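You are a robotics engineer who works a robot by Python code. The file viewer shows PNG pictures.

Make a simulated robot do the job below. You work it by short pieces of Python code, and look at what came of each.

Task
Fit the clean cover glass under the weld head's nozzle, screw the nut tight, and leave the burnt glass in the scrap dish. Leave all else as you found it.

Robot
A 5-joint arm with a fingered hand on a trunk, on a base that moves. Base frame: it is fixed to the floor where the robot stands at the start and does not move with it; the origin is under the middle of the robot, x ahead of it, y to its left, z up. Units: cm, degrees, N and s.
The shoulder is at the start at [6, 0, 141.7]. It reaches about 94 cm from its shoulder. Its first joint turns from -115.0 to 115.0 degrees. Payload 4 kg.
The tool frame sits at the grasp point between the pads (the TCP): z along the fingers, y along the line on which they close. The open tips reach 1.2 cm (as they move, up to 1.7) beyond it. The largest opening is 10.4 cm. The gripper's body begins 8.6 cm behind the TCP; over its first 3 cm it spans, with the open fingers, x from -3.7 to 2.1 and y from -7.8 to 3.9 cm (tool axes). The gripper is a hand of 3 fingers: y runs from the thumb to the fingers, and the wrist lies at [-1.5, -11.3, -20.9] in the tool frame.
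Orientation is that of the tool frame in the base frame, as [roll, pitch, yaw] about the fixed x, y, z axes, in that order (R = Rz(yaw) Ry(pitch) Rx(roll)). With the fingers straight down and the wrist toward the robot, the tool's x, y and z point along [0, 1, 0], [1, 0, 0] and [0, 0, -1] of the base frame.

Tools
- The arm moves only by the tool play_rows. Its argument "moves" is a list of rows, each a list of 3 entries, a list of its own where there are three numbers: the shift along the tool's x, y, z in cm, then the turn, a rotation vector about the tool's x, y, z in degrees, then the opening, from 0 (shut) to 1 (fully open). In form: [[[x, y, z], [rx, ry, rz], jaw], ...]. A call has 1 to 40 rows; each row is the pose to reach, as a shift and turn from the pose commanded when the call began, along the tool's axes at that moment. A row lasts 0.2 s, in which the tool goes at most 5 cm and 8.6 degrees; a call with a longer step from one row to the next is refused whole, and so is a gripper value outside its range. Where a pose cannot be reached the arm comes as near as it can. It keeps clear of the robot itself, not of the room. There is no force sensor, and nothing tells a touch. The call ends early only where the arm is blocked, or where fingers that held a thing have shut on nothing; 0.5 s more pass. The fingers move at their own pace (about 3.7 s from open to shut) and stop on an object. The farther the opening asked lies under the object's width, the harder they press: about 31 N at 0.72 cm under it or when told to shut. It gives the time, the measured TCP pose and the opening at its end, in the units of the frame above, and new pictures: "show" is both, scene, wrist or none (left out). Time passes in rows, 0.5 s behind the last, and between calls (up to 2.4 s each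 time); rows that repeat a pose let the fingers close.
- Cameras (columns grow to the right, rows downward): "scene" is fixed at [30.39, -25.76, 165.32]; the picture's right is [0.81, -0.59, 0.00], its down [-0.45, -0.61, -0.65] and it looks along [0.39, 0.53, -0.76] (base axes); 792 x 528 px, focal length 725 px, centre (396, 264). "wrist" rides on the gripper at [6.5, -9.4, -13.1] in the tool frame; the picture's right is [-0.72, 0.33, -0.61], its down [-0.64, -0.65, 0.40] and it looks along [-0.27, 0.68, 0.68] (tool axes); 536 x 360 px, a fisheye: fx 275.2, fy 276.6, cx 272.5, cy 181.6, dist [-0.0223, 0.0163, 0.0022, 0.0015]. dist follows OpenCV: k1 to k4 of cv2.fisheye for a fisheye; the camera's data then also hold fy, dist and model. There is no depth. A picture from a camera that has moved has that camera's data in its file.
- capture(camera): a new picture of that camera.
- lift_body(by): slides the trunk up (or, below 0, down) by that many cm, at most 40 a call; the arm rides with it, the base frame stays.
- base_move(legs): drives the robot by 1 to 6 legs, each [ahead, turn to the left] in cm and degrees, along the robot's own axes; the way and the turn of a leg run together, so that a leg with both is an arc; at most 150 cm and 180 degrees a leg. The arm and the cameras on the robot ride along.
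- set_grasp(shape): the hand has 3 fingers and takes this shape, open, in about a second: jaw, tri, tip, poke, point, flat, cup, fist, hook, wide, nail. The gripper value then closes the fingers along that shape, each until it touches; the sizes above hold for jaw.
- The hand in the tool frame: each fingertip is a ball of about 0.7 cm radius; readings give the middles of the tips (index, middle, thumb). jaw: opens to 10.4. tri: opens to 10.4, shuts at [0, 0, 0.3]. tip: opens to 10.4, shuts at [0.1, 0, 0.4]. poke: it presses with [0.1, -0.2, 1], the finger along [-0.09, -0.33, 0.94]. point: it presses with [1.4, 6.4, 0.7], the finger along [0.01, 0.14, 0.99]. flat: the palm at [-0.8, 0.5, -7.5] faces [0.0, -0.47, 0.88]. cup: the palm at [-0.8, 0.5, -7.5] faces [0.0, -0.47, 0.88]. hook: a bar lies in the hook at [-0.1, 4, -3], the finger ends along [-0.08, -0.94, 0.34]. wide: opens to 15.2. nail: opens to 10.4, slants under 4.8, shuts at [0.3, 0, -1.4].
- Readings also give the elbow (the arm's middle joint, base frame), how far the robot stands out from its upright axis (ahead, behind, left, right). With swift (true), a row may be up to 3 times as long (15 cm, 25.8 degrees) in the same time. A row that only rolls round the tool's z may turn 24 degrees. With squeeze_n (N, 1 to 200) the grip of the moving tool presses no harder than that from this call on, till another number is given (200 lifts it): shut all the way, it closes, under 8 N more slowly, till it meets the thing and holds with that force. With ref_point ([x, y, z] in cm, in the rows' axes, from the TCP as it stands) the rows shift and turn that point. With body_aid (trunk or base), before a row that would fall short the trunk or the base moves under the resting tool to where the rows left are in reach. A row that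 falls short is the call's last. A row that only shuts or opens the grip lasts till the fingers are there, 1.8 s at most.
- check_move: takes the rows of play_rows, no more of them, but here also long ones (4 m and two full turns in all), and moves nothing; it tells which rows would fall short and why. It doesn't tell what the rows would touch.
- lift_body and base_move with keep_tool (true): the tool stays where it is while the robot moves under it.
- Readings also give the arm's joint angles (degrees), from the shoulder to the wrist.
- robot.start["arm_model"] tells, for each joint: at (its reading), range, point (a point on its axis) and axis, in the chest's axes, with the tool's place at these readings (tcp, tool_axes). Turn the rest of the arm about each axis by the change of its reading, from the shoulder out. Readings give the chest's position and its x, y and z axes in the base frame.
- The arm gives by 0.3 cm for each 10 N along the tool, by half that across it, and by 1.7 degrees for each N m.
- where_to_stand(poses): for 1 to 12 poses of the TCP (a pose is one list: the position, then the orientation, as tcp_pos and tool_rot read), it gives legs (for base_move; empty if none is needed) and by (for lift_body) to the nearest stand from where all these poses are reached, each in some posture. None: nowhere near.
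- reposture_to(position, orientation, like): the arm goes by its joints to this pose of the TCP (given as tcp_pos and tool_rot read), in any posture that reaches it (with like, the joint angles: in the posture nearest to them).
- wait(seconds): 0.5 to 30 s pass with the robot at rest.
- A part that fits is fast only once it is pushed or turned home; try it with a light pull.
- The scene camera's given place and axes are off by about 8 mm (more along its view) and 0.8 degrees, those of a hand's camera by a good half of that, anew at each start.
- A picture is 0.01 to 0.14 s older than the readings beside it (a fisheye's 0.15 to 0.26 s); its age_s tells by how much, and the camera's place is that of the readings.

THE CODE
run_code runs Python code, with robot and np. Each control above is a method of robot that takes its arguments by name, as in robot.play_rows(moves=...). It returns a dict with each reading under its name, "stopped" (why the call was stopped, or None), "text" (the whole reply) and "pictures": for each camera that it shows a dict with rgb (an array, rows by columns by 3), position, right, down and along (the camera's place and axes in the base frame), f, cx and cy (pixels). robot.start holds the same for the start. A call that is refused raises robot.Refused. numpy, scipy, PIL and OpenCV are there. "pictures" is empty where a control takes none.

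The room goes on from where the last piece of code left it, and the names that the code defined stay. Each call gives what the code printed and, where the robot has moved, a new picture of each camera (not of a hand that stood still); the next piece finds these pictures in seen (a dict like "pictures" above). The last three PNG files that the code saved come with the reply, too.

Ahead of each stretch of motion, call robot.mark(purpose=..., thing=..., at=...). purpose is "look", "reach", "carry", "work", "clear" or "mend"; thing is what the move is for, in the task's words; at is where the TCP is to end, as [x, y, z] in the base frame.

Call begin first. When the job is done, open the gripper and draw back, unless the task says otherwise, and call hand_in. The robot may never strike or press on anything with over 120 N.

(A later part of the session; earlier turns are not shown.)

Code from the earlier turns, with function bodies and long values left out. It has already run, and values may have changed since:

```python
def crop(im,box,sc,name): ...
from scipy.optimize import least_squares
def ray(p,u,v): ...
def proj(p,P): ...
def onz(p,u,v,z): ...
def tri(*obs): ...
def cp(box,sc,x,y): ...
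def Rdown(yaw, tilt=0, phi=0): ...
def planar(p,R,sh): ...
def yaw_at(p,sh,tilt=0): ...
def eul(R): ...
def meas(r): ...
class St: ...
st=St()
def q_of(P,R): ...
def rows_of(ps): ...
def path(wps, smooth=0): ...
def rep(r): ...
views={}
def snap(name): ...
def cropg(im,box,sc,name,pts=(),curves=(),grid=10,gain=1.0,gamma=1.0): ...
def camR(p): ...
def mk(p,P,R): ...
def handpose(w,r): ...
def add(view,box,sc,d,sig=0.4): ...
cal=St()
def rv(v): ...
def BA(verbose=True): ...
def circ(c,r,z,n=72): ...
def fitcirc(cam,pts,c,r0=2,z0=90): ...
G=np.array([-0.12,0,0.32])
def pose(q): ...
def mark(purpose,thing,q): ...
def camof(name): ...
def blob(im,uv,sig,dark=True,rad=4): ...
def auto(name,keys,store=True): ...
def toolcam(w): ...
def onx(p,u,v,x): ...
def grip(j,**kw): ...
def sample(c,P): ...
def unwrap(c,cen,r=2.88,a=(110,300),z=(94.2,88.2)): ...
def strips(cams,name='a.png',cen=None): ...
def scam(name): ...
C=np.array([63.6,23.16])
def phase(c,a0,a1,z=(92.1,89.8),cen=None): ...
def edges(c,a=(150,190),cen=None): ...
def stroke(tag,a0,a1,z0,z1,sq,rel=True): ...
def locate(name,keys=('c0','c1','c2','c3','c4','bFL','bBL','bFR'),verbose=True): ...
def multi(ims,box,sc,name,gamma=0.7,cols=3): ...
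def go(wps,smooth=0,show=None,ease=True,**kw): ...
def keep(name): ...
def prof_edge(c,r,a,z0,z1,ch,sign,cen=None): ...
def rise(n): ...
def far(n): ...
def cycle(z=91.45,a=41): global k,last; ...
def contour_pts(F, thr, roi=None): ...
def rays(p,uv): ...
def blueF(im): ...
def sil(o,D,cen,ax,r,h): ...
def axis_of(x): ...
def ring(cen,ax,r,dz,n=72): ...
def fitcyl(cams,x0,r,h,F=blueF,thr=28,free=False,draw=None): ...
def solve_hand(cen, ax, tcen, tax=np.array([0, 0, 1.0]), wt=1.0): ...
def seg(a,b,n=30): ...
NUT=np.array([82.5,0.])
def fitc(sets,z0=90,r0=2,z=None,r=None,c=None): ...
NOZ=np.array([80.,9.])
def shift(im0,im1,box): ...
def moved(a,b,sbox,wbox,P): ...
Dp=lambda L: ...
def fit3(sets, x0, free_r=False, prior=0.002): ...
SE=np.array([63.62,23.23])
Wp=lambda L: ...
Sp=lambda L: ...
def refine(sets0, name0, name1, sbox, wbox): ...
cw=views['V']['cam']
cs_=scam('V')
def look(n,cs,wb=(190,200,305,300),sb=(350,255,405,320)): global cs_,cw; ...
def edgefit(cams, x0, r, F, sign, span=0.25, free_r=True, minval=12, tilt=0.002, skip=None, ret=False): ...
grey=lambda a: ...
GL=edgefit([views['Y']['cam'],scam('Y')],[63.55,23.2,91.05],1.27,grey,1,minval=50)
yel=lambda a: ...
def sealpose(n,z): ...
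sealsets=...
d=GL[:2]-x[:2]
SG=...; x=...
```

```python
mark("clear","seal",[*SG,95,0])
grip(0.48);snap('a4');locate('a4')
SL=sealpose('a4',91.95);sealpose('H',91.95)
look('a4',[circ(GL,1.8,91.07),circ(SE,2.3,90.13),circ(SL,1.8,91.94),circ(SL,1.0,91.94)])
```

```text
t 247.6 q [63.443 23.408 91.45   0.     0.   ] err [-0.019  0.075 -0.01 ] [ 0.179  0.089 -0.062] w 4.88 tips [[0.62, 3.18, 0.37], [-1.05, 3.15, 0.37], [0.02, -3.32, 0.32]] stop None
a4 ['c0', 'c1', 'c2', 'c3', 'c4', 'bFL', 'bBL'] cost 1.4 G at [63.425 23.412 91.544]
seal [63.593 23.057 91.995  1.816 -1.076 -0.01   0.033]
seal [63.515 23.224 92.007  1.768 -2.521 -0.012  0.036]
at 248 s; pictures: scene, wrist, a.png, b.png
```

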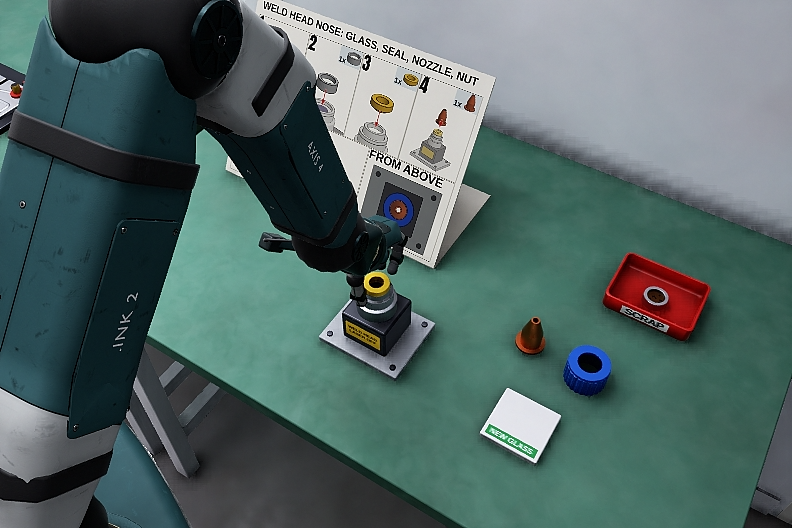

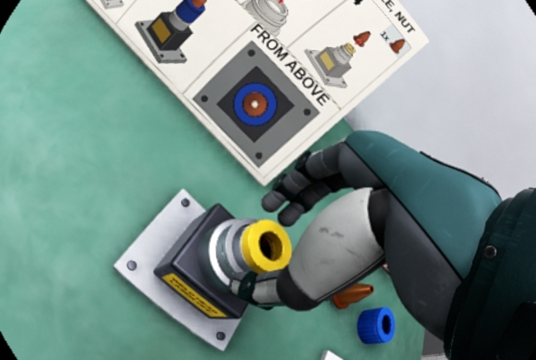

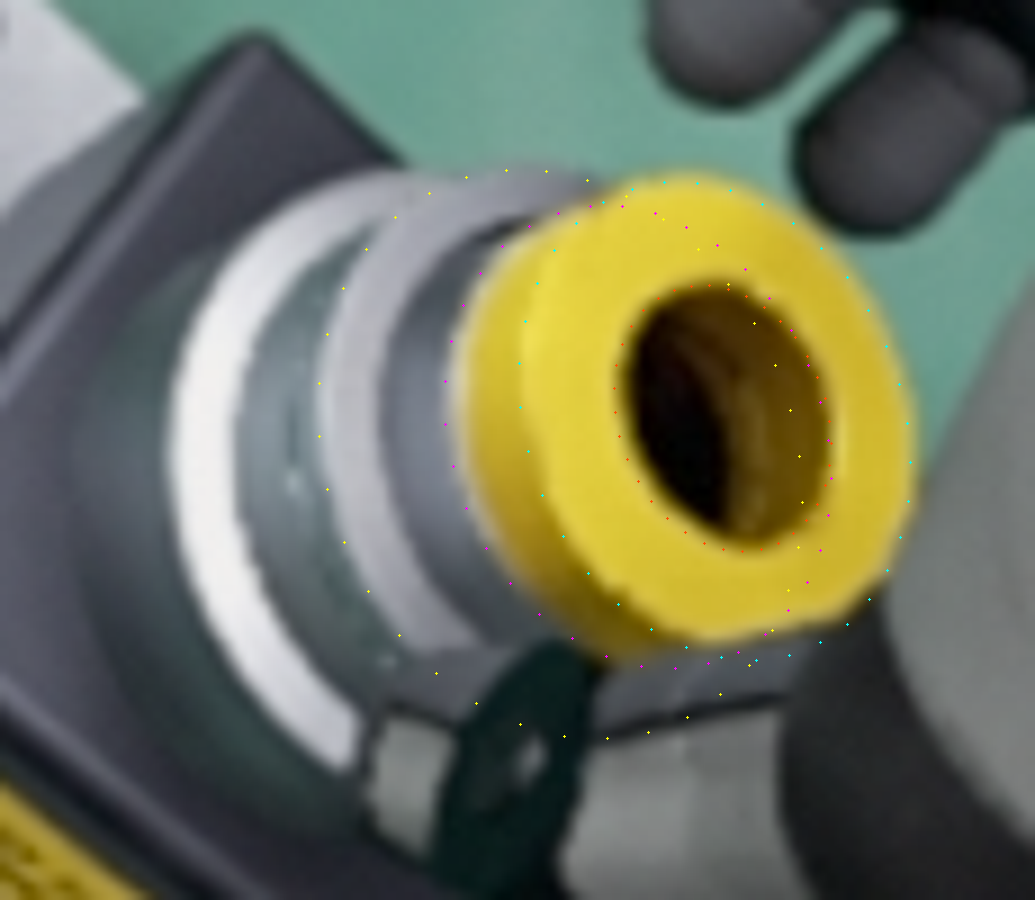

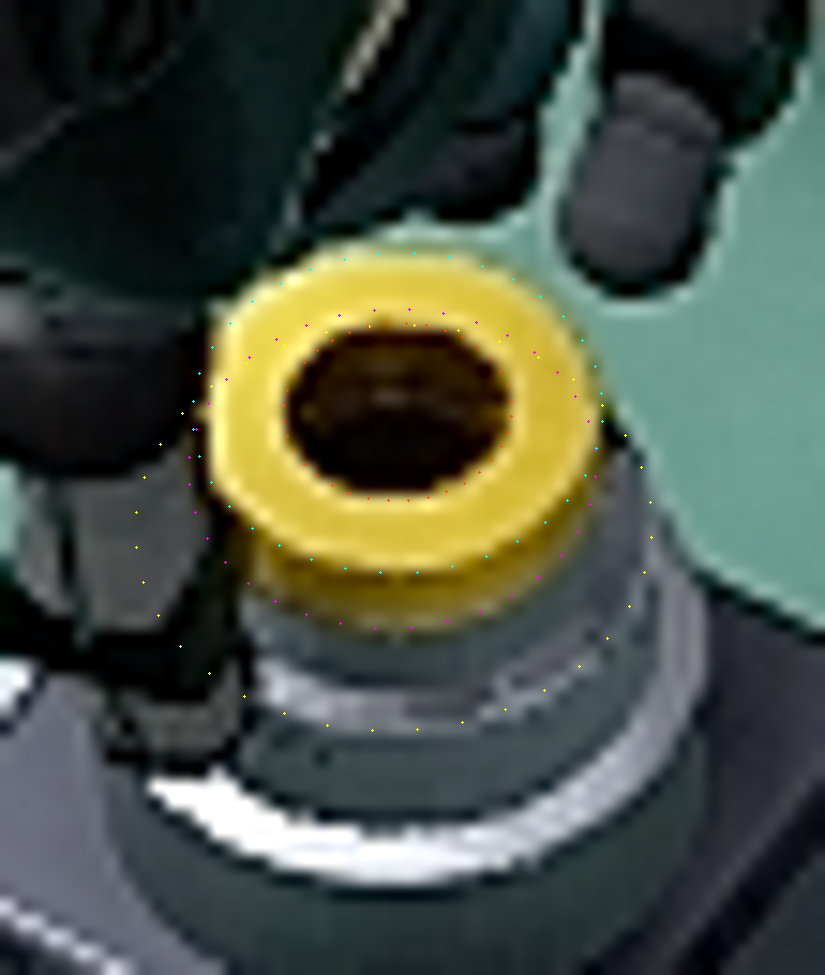

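```python
mark("reach","nozzle",[*NOZ,81.98,0])
go([([*SG,95,0,0],None,1.8),([68,19,96,0,0],None,3),([78.5,10.3,92,0,0],None,4),([*NOZ,88,0,0],None,2.4),([*NOZ,81.98,0,0],0.44,1.5)],smooth=1);snap('b1')
multi([views[n]['w']['rgb'] for n in['B','C','G','b1']],(205,195,325,295),5,'b.png',gamma=0.7,cols=2)
print(shift(views['G']['w']['rgb'],views['b1']['w']['rgb'],(226,218,280,255)))
```

```text
t 251.3 q [80.    9.   81.98  0.    0.  ] err [-0.055 -0.229 -0.04 ] [-0.012  0.099 -0.137] w 4.63 tips [[0.65, 3.03, 0.37], [-1.16, 2.97, 0.45], [-0.08, -3.11, 0.33]] stop None
[-2.556  0.421]
at 251 s; pictures: scene, wrist, b.png
```

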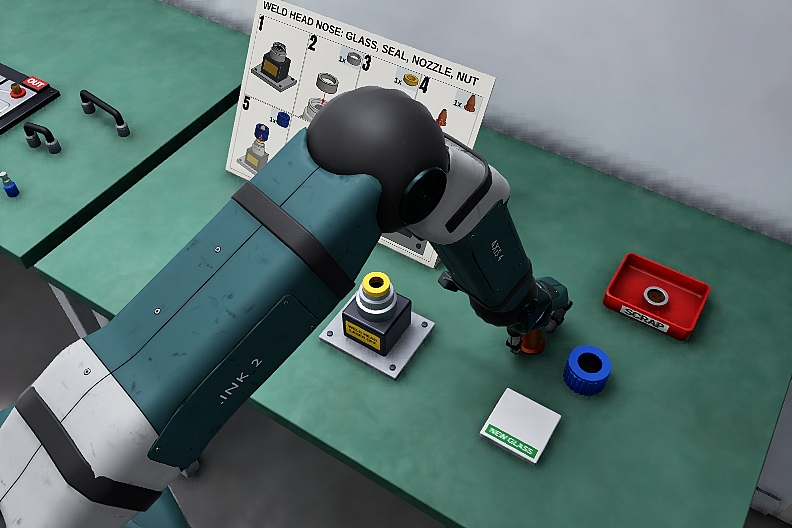

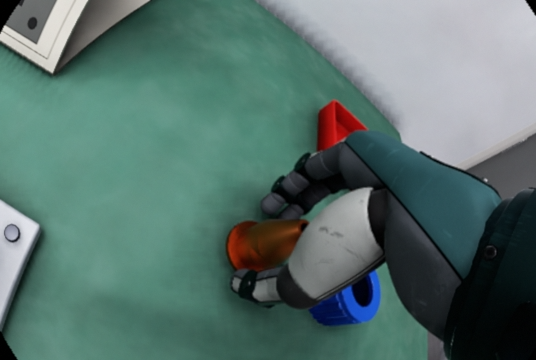

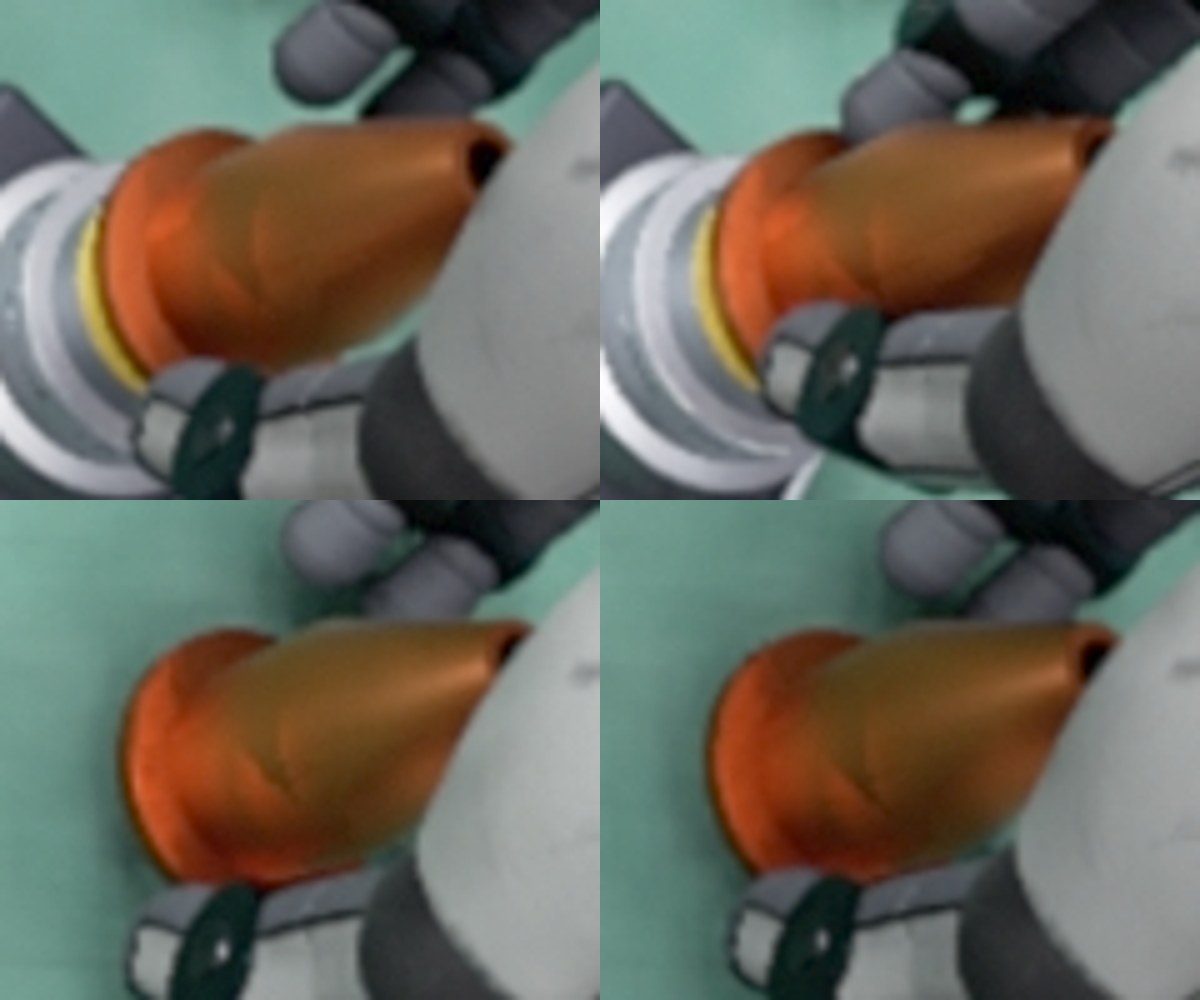

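```python
grip(0.0,squeeze_n=9);snap('b2')
assert 1.9<st.last['gripper_width']<2.8
NP=np.array([63.49,23.28])
mark("carry","nozzle",[*NP,93.45,0])
go([([*NOZ,83.2,0,0],None,0.6),([*NOZ,88,0,0],None,2.4),([75,13,96,0,0],None,3.6),([65,22,97.5,0,0],None,3.4),([*NP,96,0,0],None,1.5),([*NP,94.4,0,0],None,0.8)],smooth=1);snap('b3');locate('b3')
T0=np.array([63.62,23.1])
look('b3',[circ(T0,1.8,91.94),circ(SE,2.3,90.13),circ(T0,2.05,93.3),circ(T0,0.6,98.3,24)],wb=(195,200,315,300),sb=(350,245,405,315))
multi([views[n]['w']['rgb'] for n in['C','D','b2','b3']],(205,195,325,295),5,'c.png',gamma=0.7,cols=2)
```

```text
t 253.0 q [80.    9.   81.98  0.    0.  ] err [-0.055 -0.219 -0.02 ] [-0.    -0.    -0.137] w 2.42 tips [[0.55, 1.64, 0.4], [-1.1, 1.78, 0.51], [0.13, -2.13, 0.2]] stop None
t 256.9 q [63.49 23.28 94.4   0.    0.  ] err [ 0.013  0.053 -0.07 ] [ 0.402 -0.136 -0.307] w 2.41 tips [[0.5, 1.53, 0.42], [-1.1, 1.78, 0.51], [0.06, -2.11, 0.25]] stop None
b3 ['c0', 'c1', 'c2', 'c3', 'c4', 'bFL', 'bBL'] cost 1.3 G at [63.47  23.342 94.472]
at 257 s; pictures: scene, wrist, a.png, b.png, c.png
```

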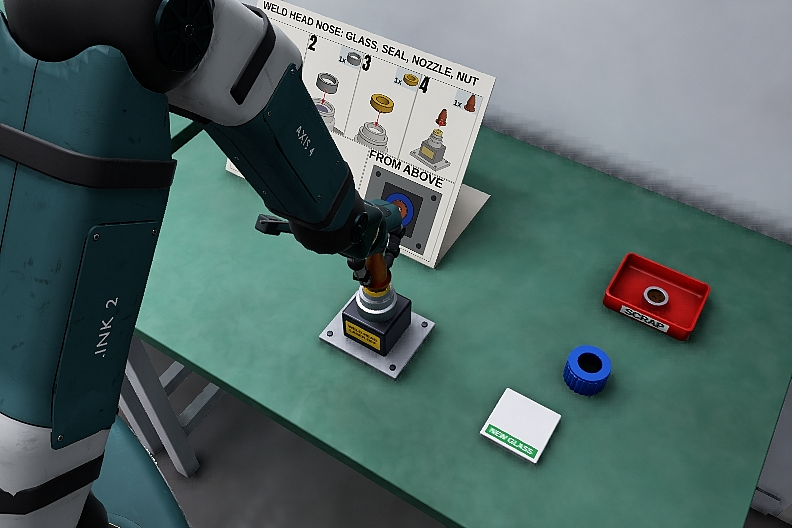

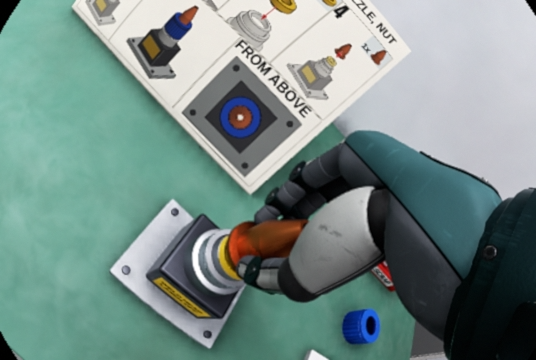

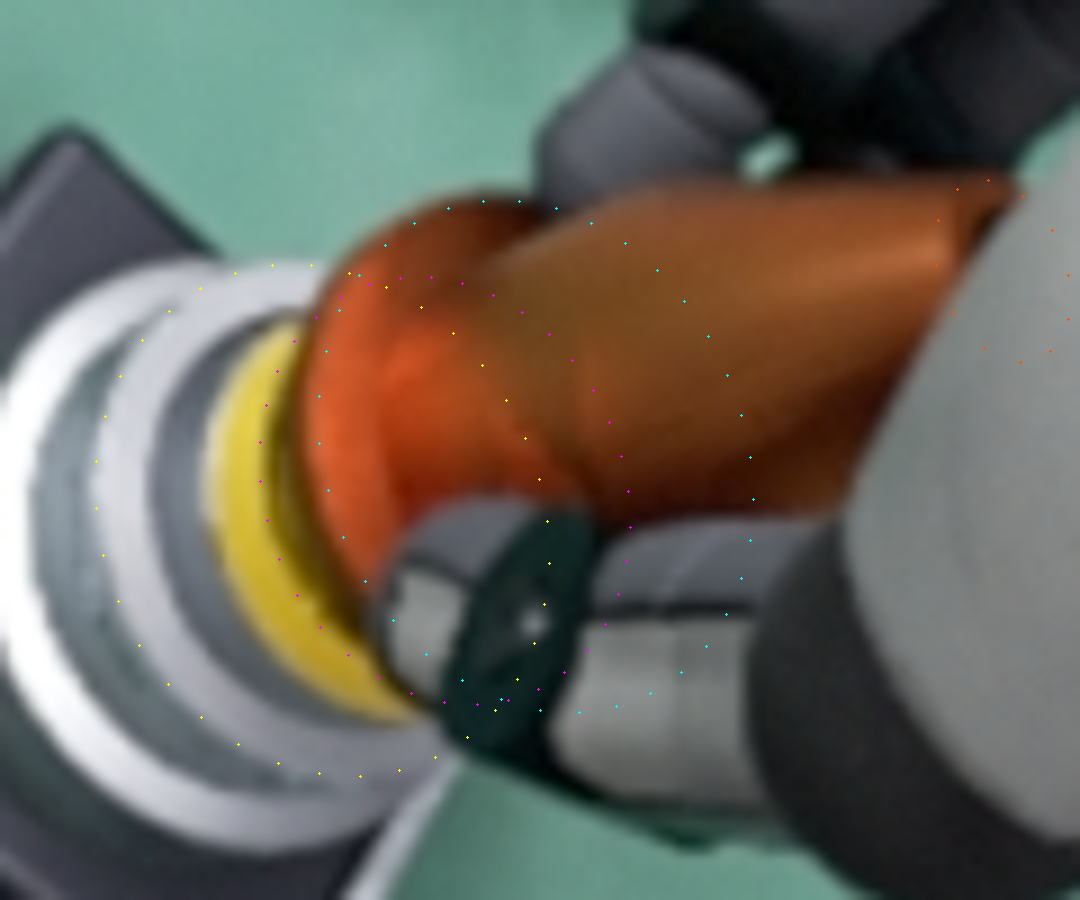

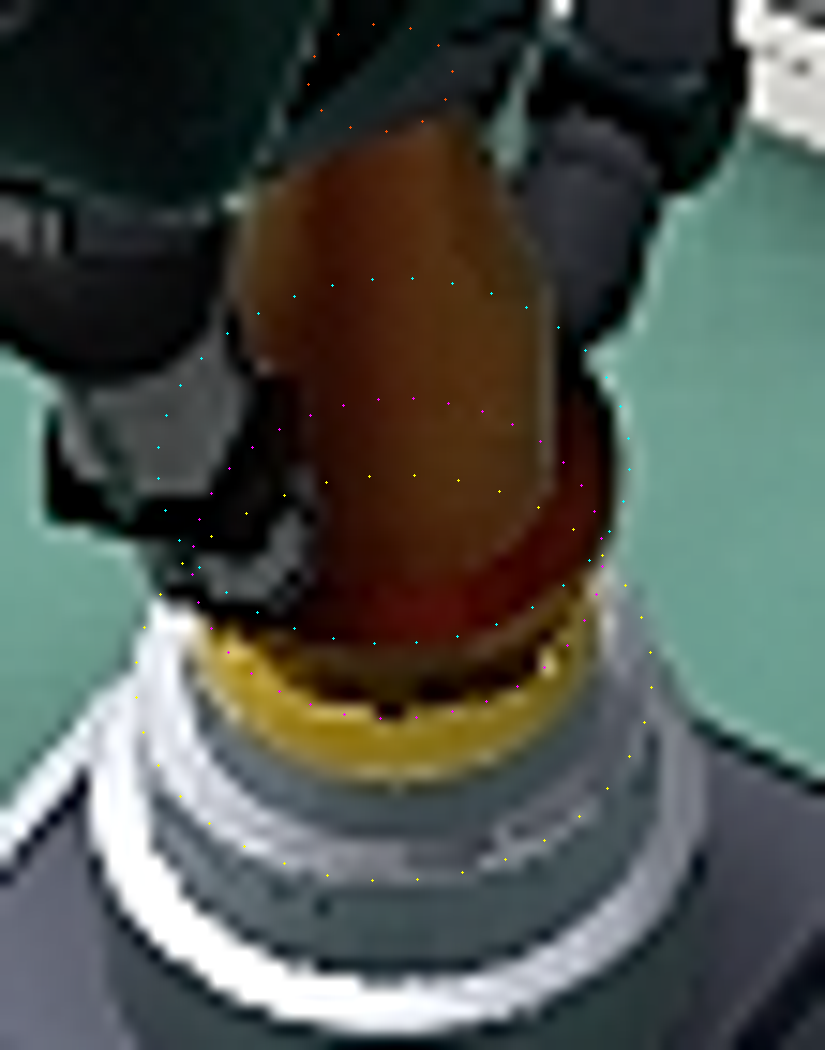

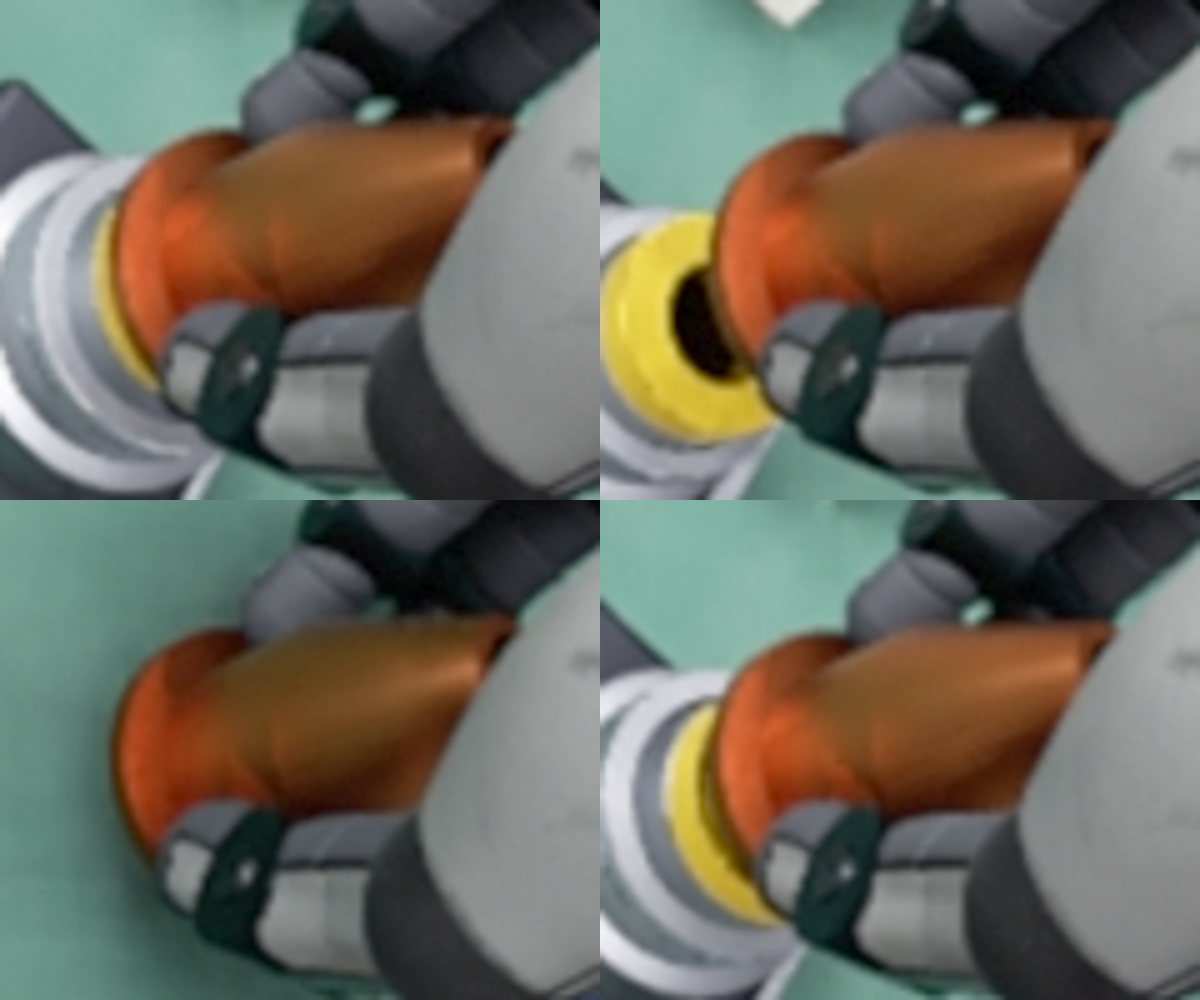

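```python
Wp=lambda L:[cp((195,200),9,*p) for p in L];Sp=lambda L:[cp((350,245),15,*p) for p in L]
nsets=[(cw,Wp([(530,197),(470,195),(410,215),(350,265),(315,340),(305,420),(322,520),(362,605)]),2.04,0),(cs_,Sp([(600,380),(620,450),(605,525),(550,595),(470,637),(395,648),(320,635)]),2.04,0)]
x=fit3(nsets,[63.6,23.15,93.25],prior=0.05);print(x)
d=T0-x[:2];print(d)
assert np.linalg.norm(d)<0.25
NP=NP+d*0.9
go([([*NP,94.0,0,0],None,0.3)]);snap('b4');locate('b4')
x=fit3(refine(nsets,'b3','b4',(356,255,392,284),(234,218,290,252)),[63.6,23.15,92.9],prior=0.05);print(x);d=T0-x[:2];print(d)
```

```text
[63.61  23.193 93.175 -0.381 -0.511  0.     0.025]
[ 0.01  -0.093]
t 257.7 q [63.499 23.196 94.     0.     0.   ] err [-0.125  0.026  0.03 ] [ 0.312 -0.181 -0.215] w 2.41 tips [[0.5, 1.53, 0.42], [-1.1, 1.78, 0.51], [0.06, -2.11, 0.25]] stop None
b4 ['c0', 'c1', 'c2', 'c3', 'c4', 'bFL', 'bBL'] cost 1.4 G at [63.351 23.382 94.077]
shift [-0.127  2.559] [ 0.136 -0.018]
[63.609 23.227 92.62  -0.453 -0.697  0.001  0.027]
[ 0.011 -0.127]
at 258 s; pictures: scene, wrist
```

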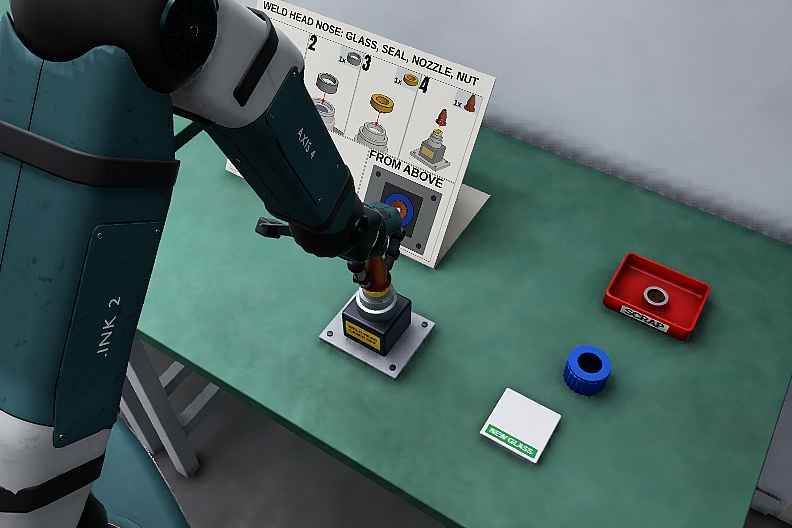

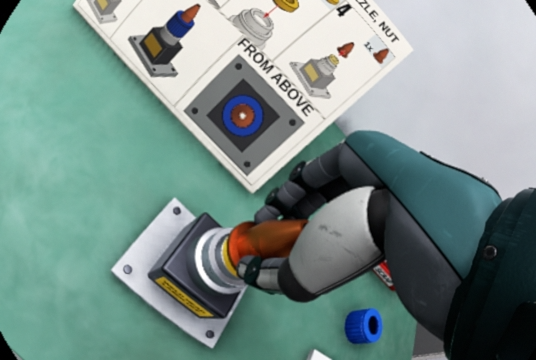

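```python
NP=NP+[0.06,-0.05]
go([([*NP,93.95,0,0],None,0.3),([*NP,93.5,0,0],None,0.2)]);snap('b5');locate('b5')
x=fit3(refine(nsets,'b3','b5',(356,255,392,284),(234,218,290,252)),[63.6,23.15,92.4],prior=0.05);print(x)
multi([views[n]['w']['rgb'] for n in['C','b5']],(195,195,325,305),5,'a.png',gamma=0.7,cols=2)
multi([views[n]['s']['rgb'] for n in['C','b5']],(350,250,405,320),10,'b.png',gamma=0.7,cols=2)
```

```text
t 258.8 q [63.559 23.146 93.5    0.     0.   ] err [-0.006  0.146  0.02 ] [ 0.312 -0.181 -0.133] w 2.41 tips [[0.5, 1.53, 0.42], [-1.1, 1.78, 0.51], [0.06, -2.11, 0.25]] stop None
b5 ['c0', 'c1', 'c2', 'c3', 'c4', 'bFL', 'bBL'] cost 1.8 G at [63.512 23.31  93.656]
shift [1.344 4.139] [ 0.114 -0.005]
[63.785 23.156 92.205 -0.612 -0.257  0.001  0.03 ]
at 259 s; pictures: scene, wrist, a.png, b.png
```

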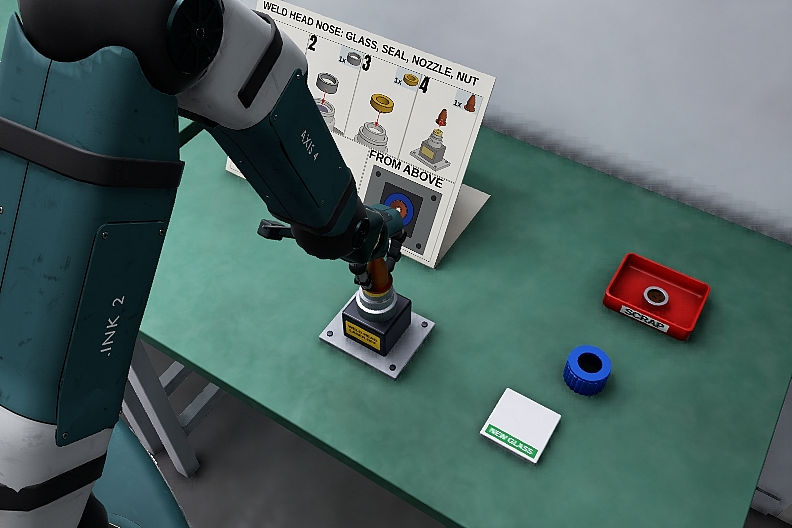

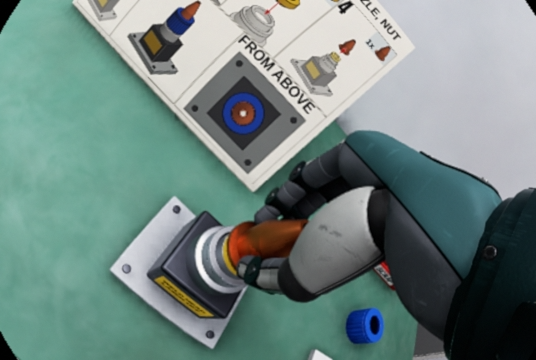

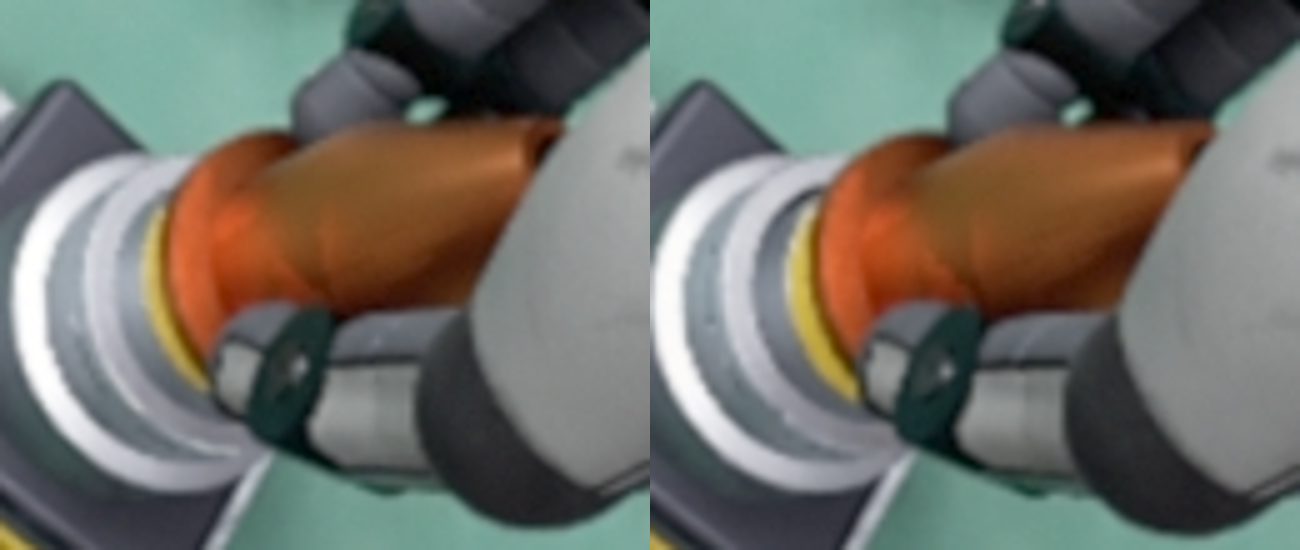

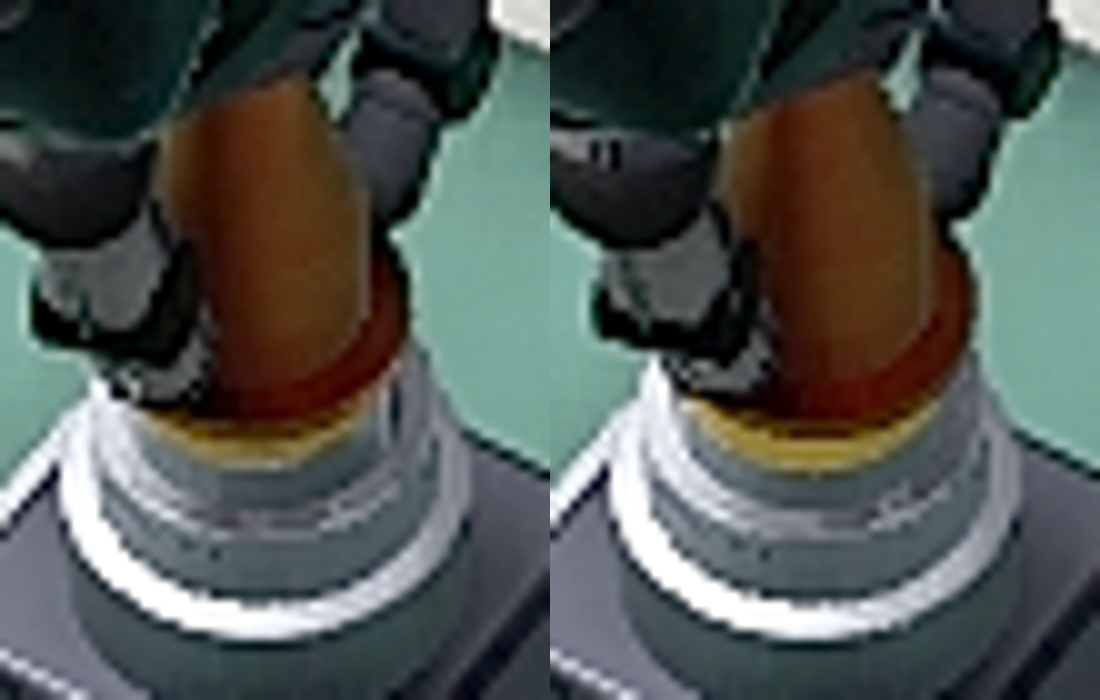

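```python
NP=NP+[-0.08,0.07]
go([([*NP,93.38,0,0],None,0.3)])
mark("clear","nozzle",[*NP,100.5,0])
grip(0.5);snap('b6');locate('b6')
go([([*NP,100.5,0,0],0.62,2)]);snap('b7');locate('b7')
def tippos(n):
    c=views[n]['cam'];d=np.linalg.norm(cal.X['tip']-c['position'])
    a=blob(c['rgb'],proj(c,cal.X['tip']),0.33*275/d/1.414,rad=6)[0];b=blob(views[n]['s']['rgb'],proj(cal.S,cal.X['tip']),1.8,rad=3)[0]
    return tri((c,*a),(cal.S,*b)),b
print(tippos('A'),tippos('b7'))
multi([views[n]['w']['rgb'] for n in['B','b6','A','b7']],(160,195,325,305),4,'a.png',gamma=0.7,cols=2)
multi([views[n]['s']['rgb'] for n in['A','b7']],(350,240,405,320),10,'b.png',gamma=0.7,cols=2)
```

```text
t 259.4 q [63.479 23.216 93.38   0.     0.   ] err [0.055 0.096 0.06 ] [ 0.312 -0.181 -0.246] w 2.41 tips [[0.5, 1.53, 0.42], [-1.1, 1.78, 0.51], [0.06, -2.11, 0.25]] stop None
t 260.6 q [63.479 23.216 93.38   0.     0.   ] err [0.055 0.116 0.04 ] [ 0.312 -0.181 -0.246] w 5.12 tips [[0.59, 3.33, 0.33], [-1.1, 3.27, 0.4], [-0.01, -3.31, 0.31]] stop None
b6 ['c0', 'c1', 'c2', 'c3', 'c4', 'bFL', 'bBL'] cost 1.7 G at [63.59  23.291 93.53 ]
t 261.9 q [ 63.479  23.216 100.5     0.      0.   ] err [-0.045 -0.084  0.06 ] [ 0.312 -0.181 -0.346] w 6.27 tips [[0.59, 3.88, 0.44], [-1.12, 3.92, 0.43], [-0.02, -4.0, 0.28]] stop None
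b7 ['c0', 'c1', 'c2', 'c3', 'c4', 'bFL', 'bBL', 'bFR'] cost 1.9 G at [ 63.598  23.17  100.618]
((array([63.586, 23.29 , 97.425]), [0.02, 0.02]), array([373.839, 253.622])) ((array([63.739, 23.092, 97.4  ]), [0.04, 0.04]), array([375.662, 254.283]))
at 262 s; pictures: scene, wrist, a.png, b.png
```

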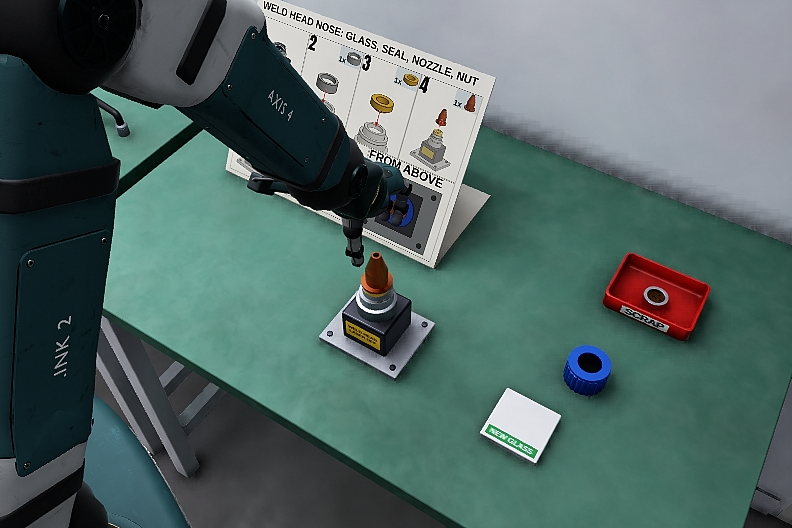

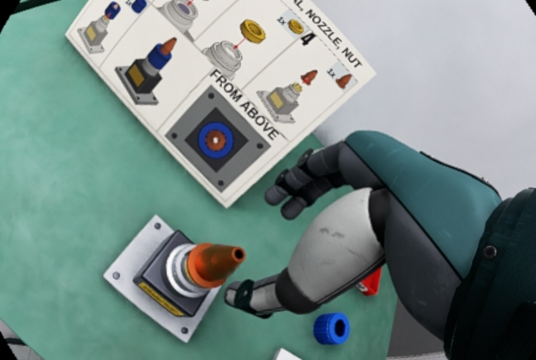

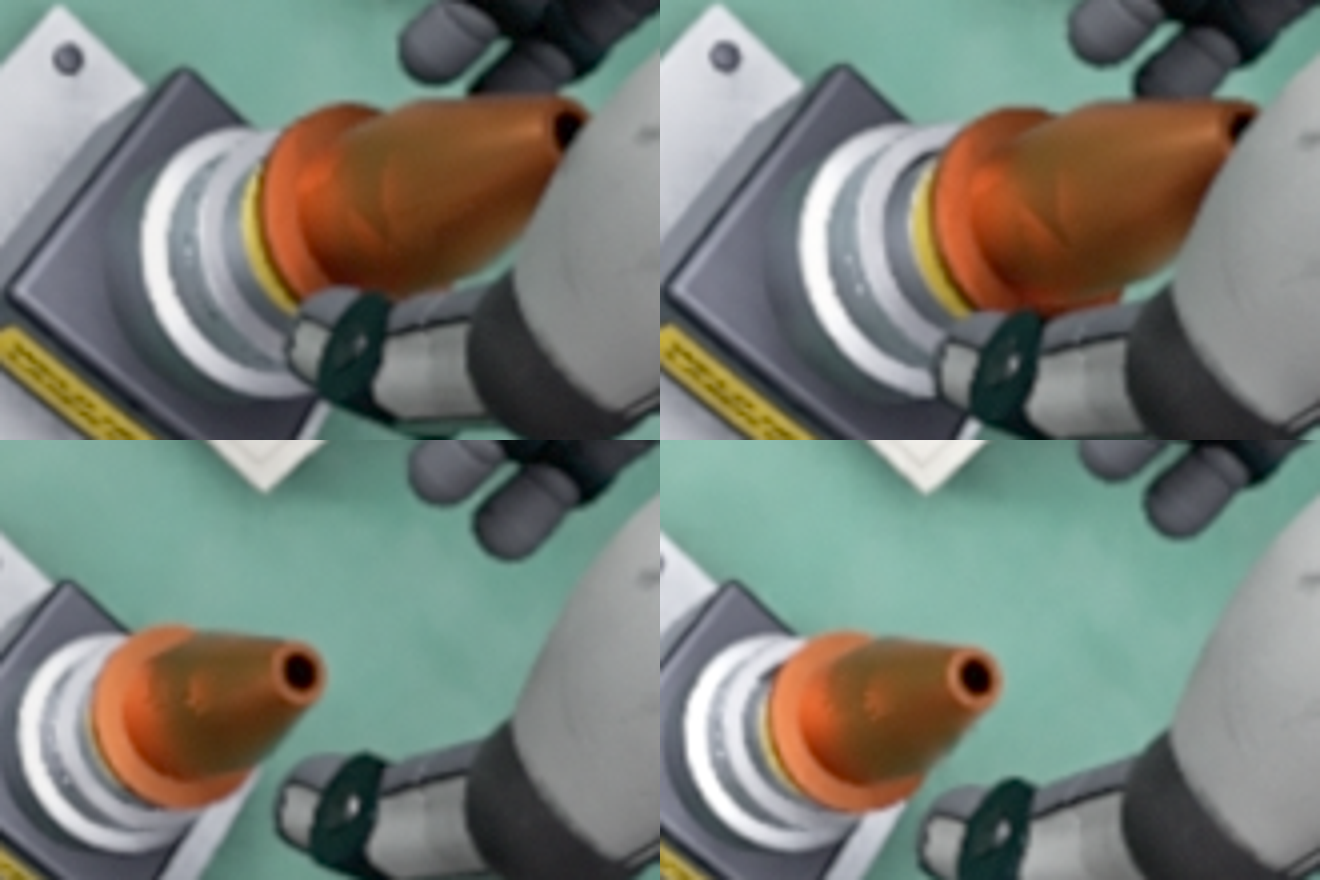

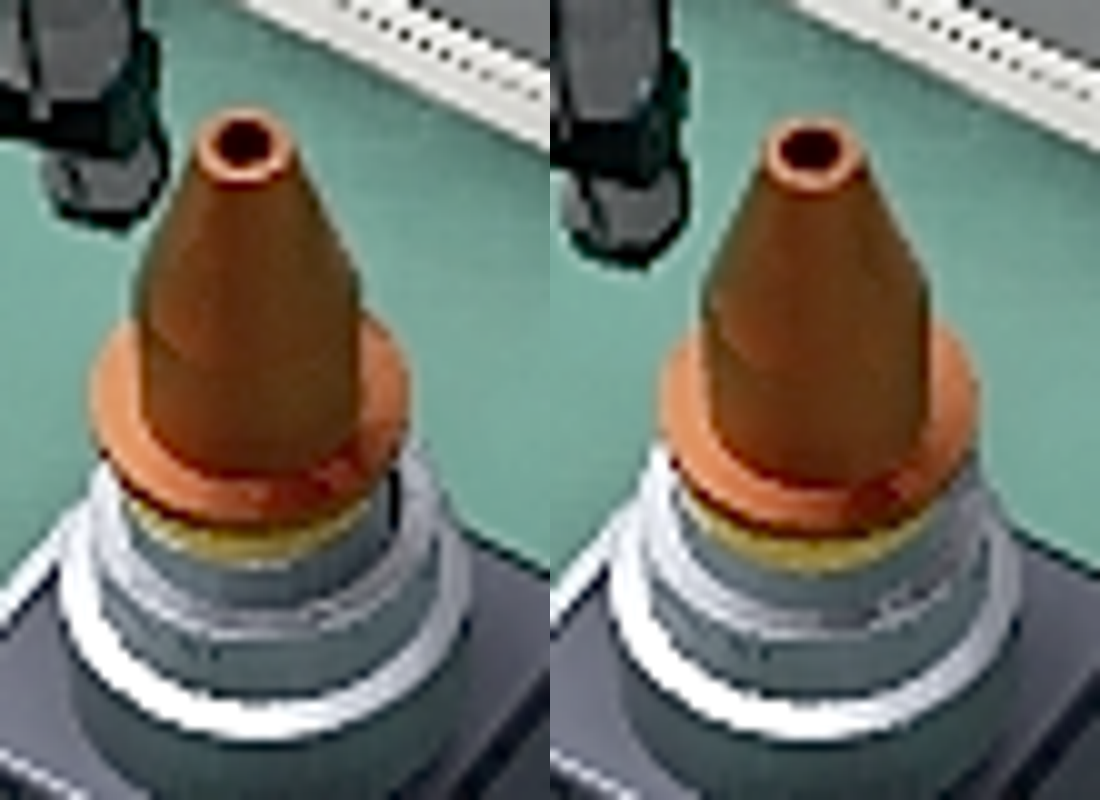

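```python
def nutlevel(c,z,x0):
    uv=contour_pts(blueF(c['rgb']),28);D=rays(c,uv);x=np.array(x0,float)
    D=D[np.linalg.norm(np.cross(np.r_[x,z]-c['position'],D),axis=1)<5]
    for tol in(0.5,0.25,0.12):
        f=lambda y,D_:sil(c['position'],D_,np.r_[y,z],np.array([0,0,1.]),2.9,3.8)
        m=np.abs(f(x,D))<tol;o=least_squares(f,x,args=(D[m],),loss='cauchy',f_scale=tol/3);x=o.x
    return x,int(m.sum()),round(float(np.sqrt(np.mean(o.fun**2))),3)
for z in(81.7,81.9,82.1): print(z,nutlevel(camof('z2'),z,NUT))
P,R=handpose(views['z2']['w'],views['z2']['r']);print(P+R@G)
print(nutlevel(views['u9r']['cam'],91.5,C),views['u9r']['H'][0]+views['u9r']['H'][1]@G)
NU=np.array([82.5,0.05])
mark("reach","nut",[*NU,82.2,32])
go([([69,17,99.5,8,0],0.66,3),([80,3,91,28,0],0.72,4),([*NU,87,32,0],0.72,2.5),([*NU,82.2,32,0],0.7,1.4)],smooth=1);snap('c1')
P,R=handpose(views['c1']['w'],views['c1']['r']);print(P+R@G,nutlevel(camof('c1'),81.9,NUT))
multi([views[n]['w']['rgb'] for n in['z2','c1']],(190,175,320,315),4,'a.png',gamma=0.7,cols=2)
```

```text
81.7 (array([82.692,  0.157]), 223, 0.052)
81.9 (array([82.494,  0.2  ]), 222, 0.029)
82.1 (array([82.26 ,  0.244]), 217, 0.037)
[82.387 -0.05  82.174]
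(array([63.691, 23.309]), 218, 0.032) [63.721 23.178 92.045]
t 265.4 q [82.5   0.05 82.2  32.    0.  ] err [-0.124 -0.131 -0.018] [ 0.037 -0.293 -0.117] w 7.22 tips [[0.6, 4.34, 0.4], [-0.97, 4.32, 0.44], [-0.01, -4.53, 0.33]] stop None
[82.488 -0.1   82.274] (array([82.37 ,  0.193]), 232, 0.039)
at 265 s; pictures: scene, wrist, a.png
```

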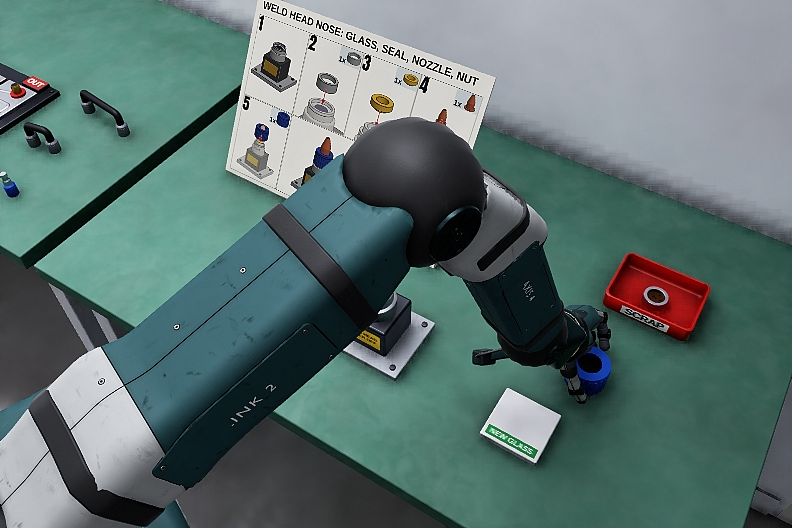

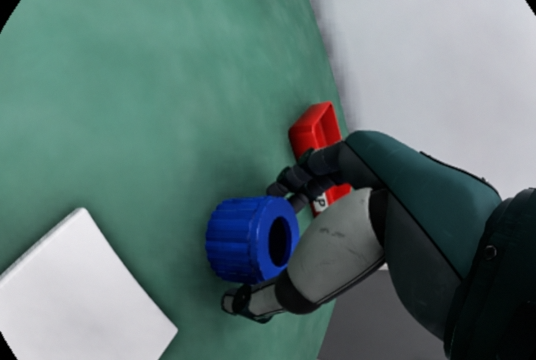

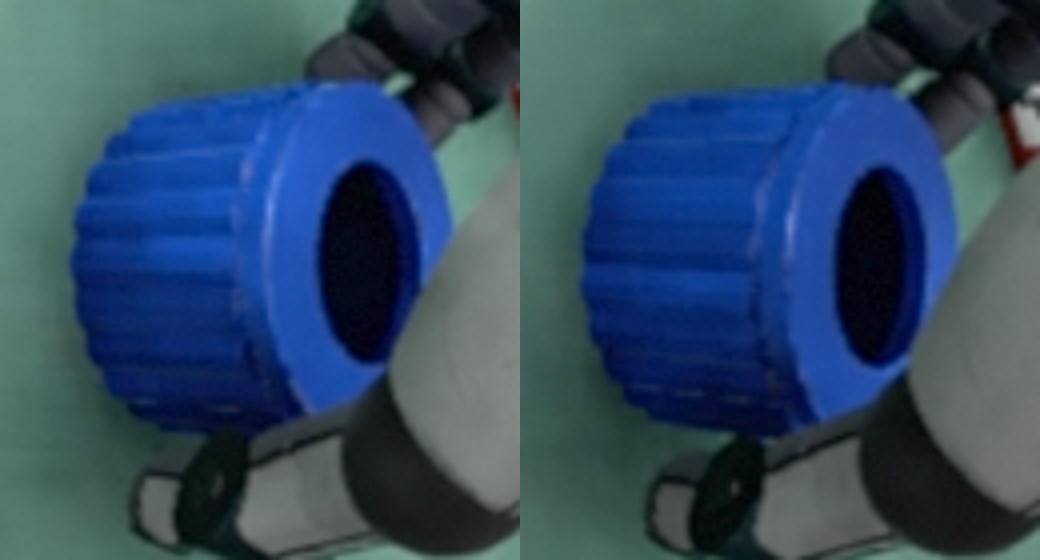

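```python
NU=NU+[-0.13,0.25]
go([([*NU,82.2,32,0],0.63,1)],ease=False)
grip(0.0,squeeze_n=10);snap('c2')
assert 4.3<st.last['gripper_width']<5.5
NQ=np.array([63.68,23.15])
mark("carry","nut",[*NQ,91.7,32])
go([([*NU,83.6,32,0],None,0.7),([*NU,89,32,0],None,2.7),([77,8,100,32,0],None,3.8),([66,20.5,103,32,0],None,3.5),([*NQ,102,32,0],None,1.7),([*NQ,100.3,32,0],None,0.9)],smooth=1);snap('c3');locate('c3')
print(fitcyl([views['c3']['cam'],scam('c3')],np.r_[C,100,0,0],2.9,3.8,draw='a.png'))
multi([views[n]['w']['rgb'] for n in['c1','c2','c3']],(190,175,320,315),3,'b.png',gamma=0.7)
```

```text
t 266.1 q [82.37  0.3  82.2  32.    0.  ] err [-0.053 -0.01  -0.178] [ 0.291 -0.142 -0.344] w 6.39 tips [[0.56, 3.94, 0.39], [-1.03, 4.18, 0.41], [-0.04, -3.85, 0.19]] stop None
t 267.6 q [82.37  0.3  82.2  32.    0.  ] err [-0.043 -0.04  -0.198] [ 0.337 -0.22  -0.401] w 4.97 tips [[0.66, 3.24, 0.44], [-1.05, 3.09, 0.47], [0.03, -3.37, 0.34]] stop None
t 271.7 q [ 63.68  23.15 100.3   32.     0.  ] err [-0.054  0.062  0.02 ] [ 0.295  0.13  -0.192] w 4.93 tips [[0.66, 3.24, 0.44], [-1.05, 3.09, 0.47], [0.1, -3.33, 0.34]] stop None
c3 ['c0', 'c1', 'c3', 'c4', 'bFL', 'bBL', 'bFR'] cost 2.9 G at [ 63.771  23.386 100.471]
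(array([ 63.822,  23.514, 100.238,  -2.287,  -1.519,   2.901,   3.8  ]), [228, 58])
at 272 s; pictures: scene, wrist, a.png, b.png
```

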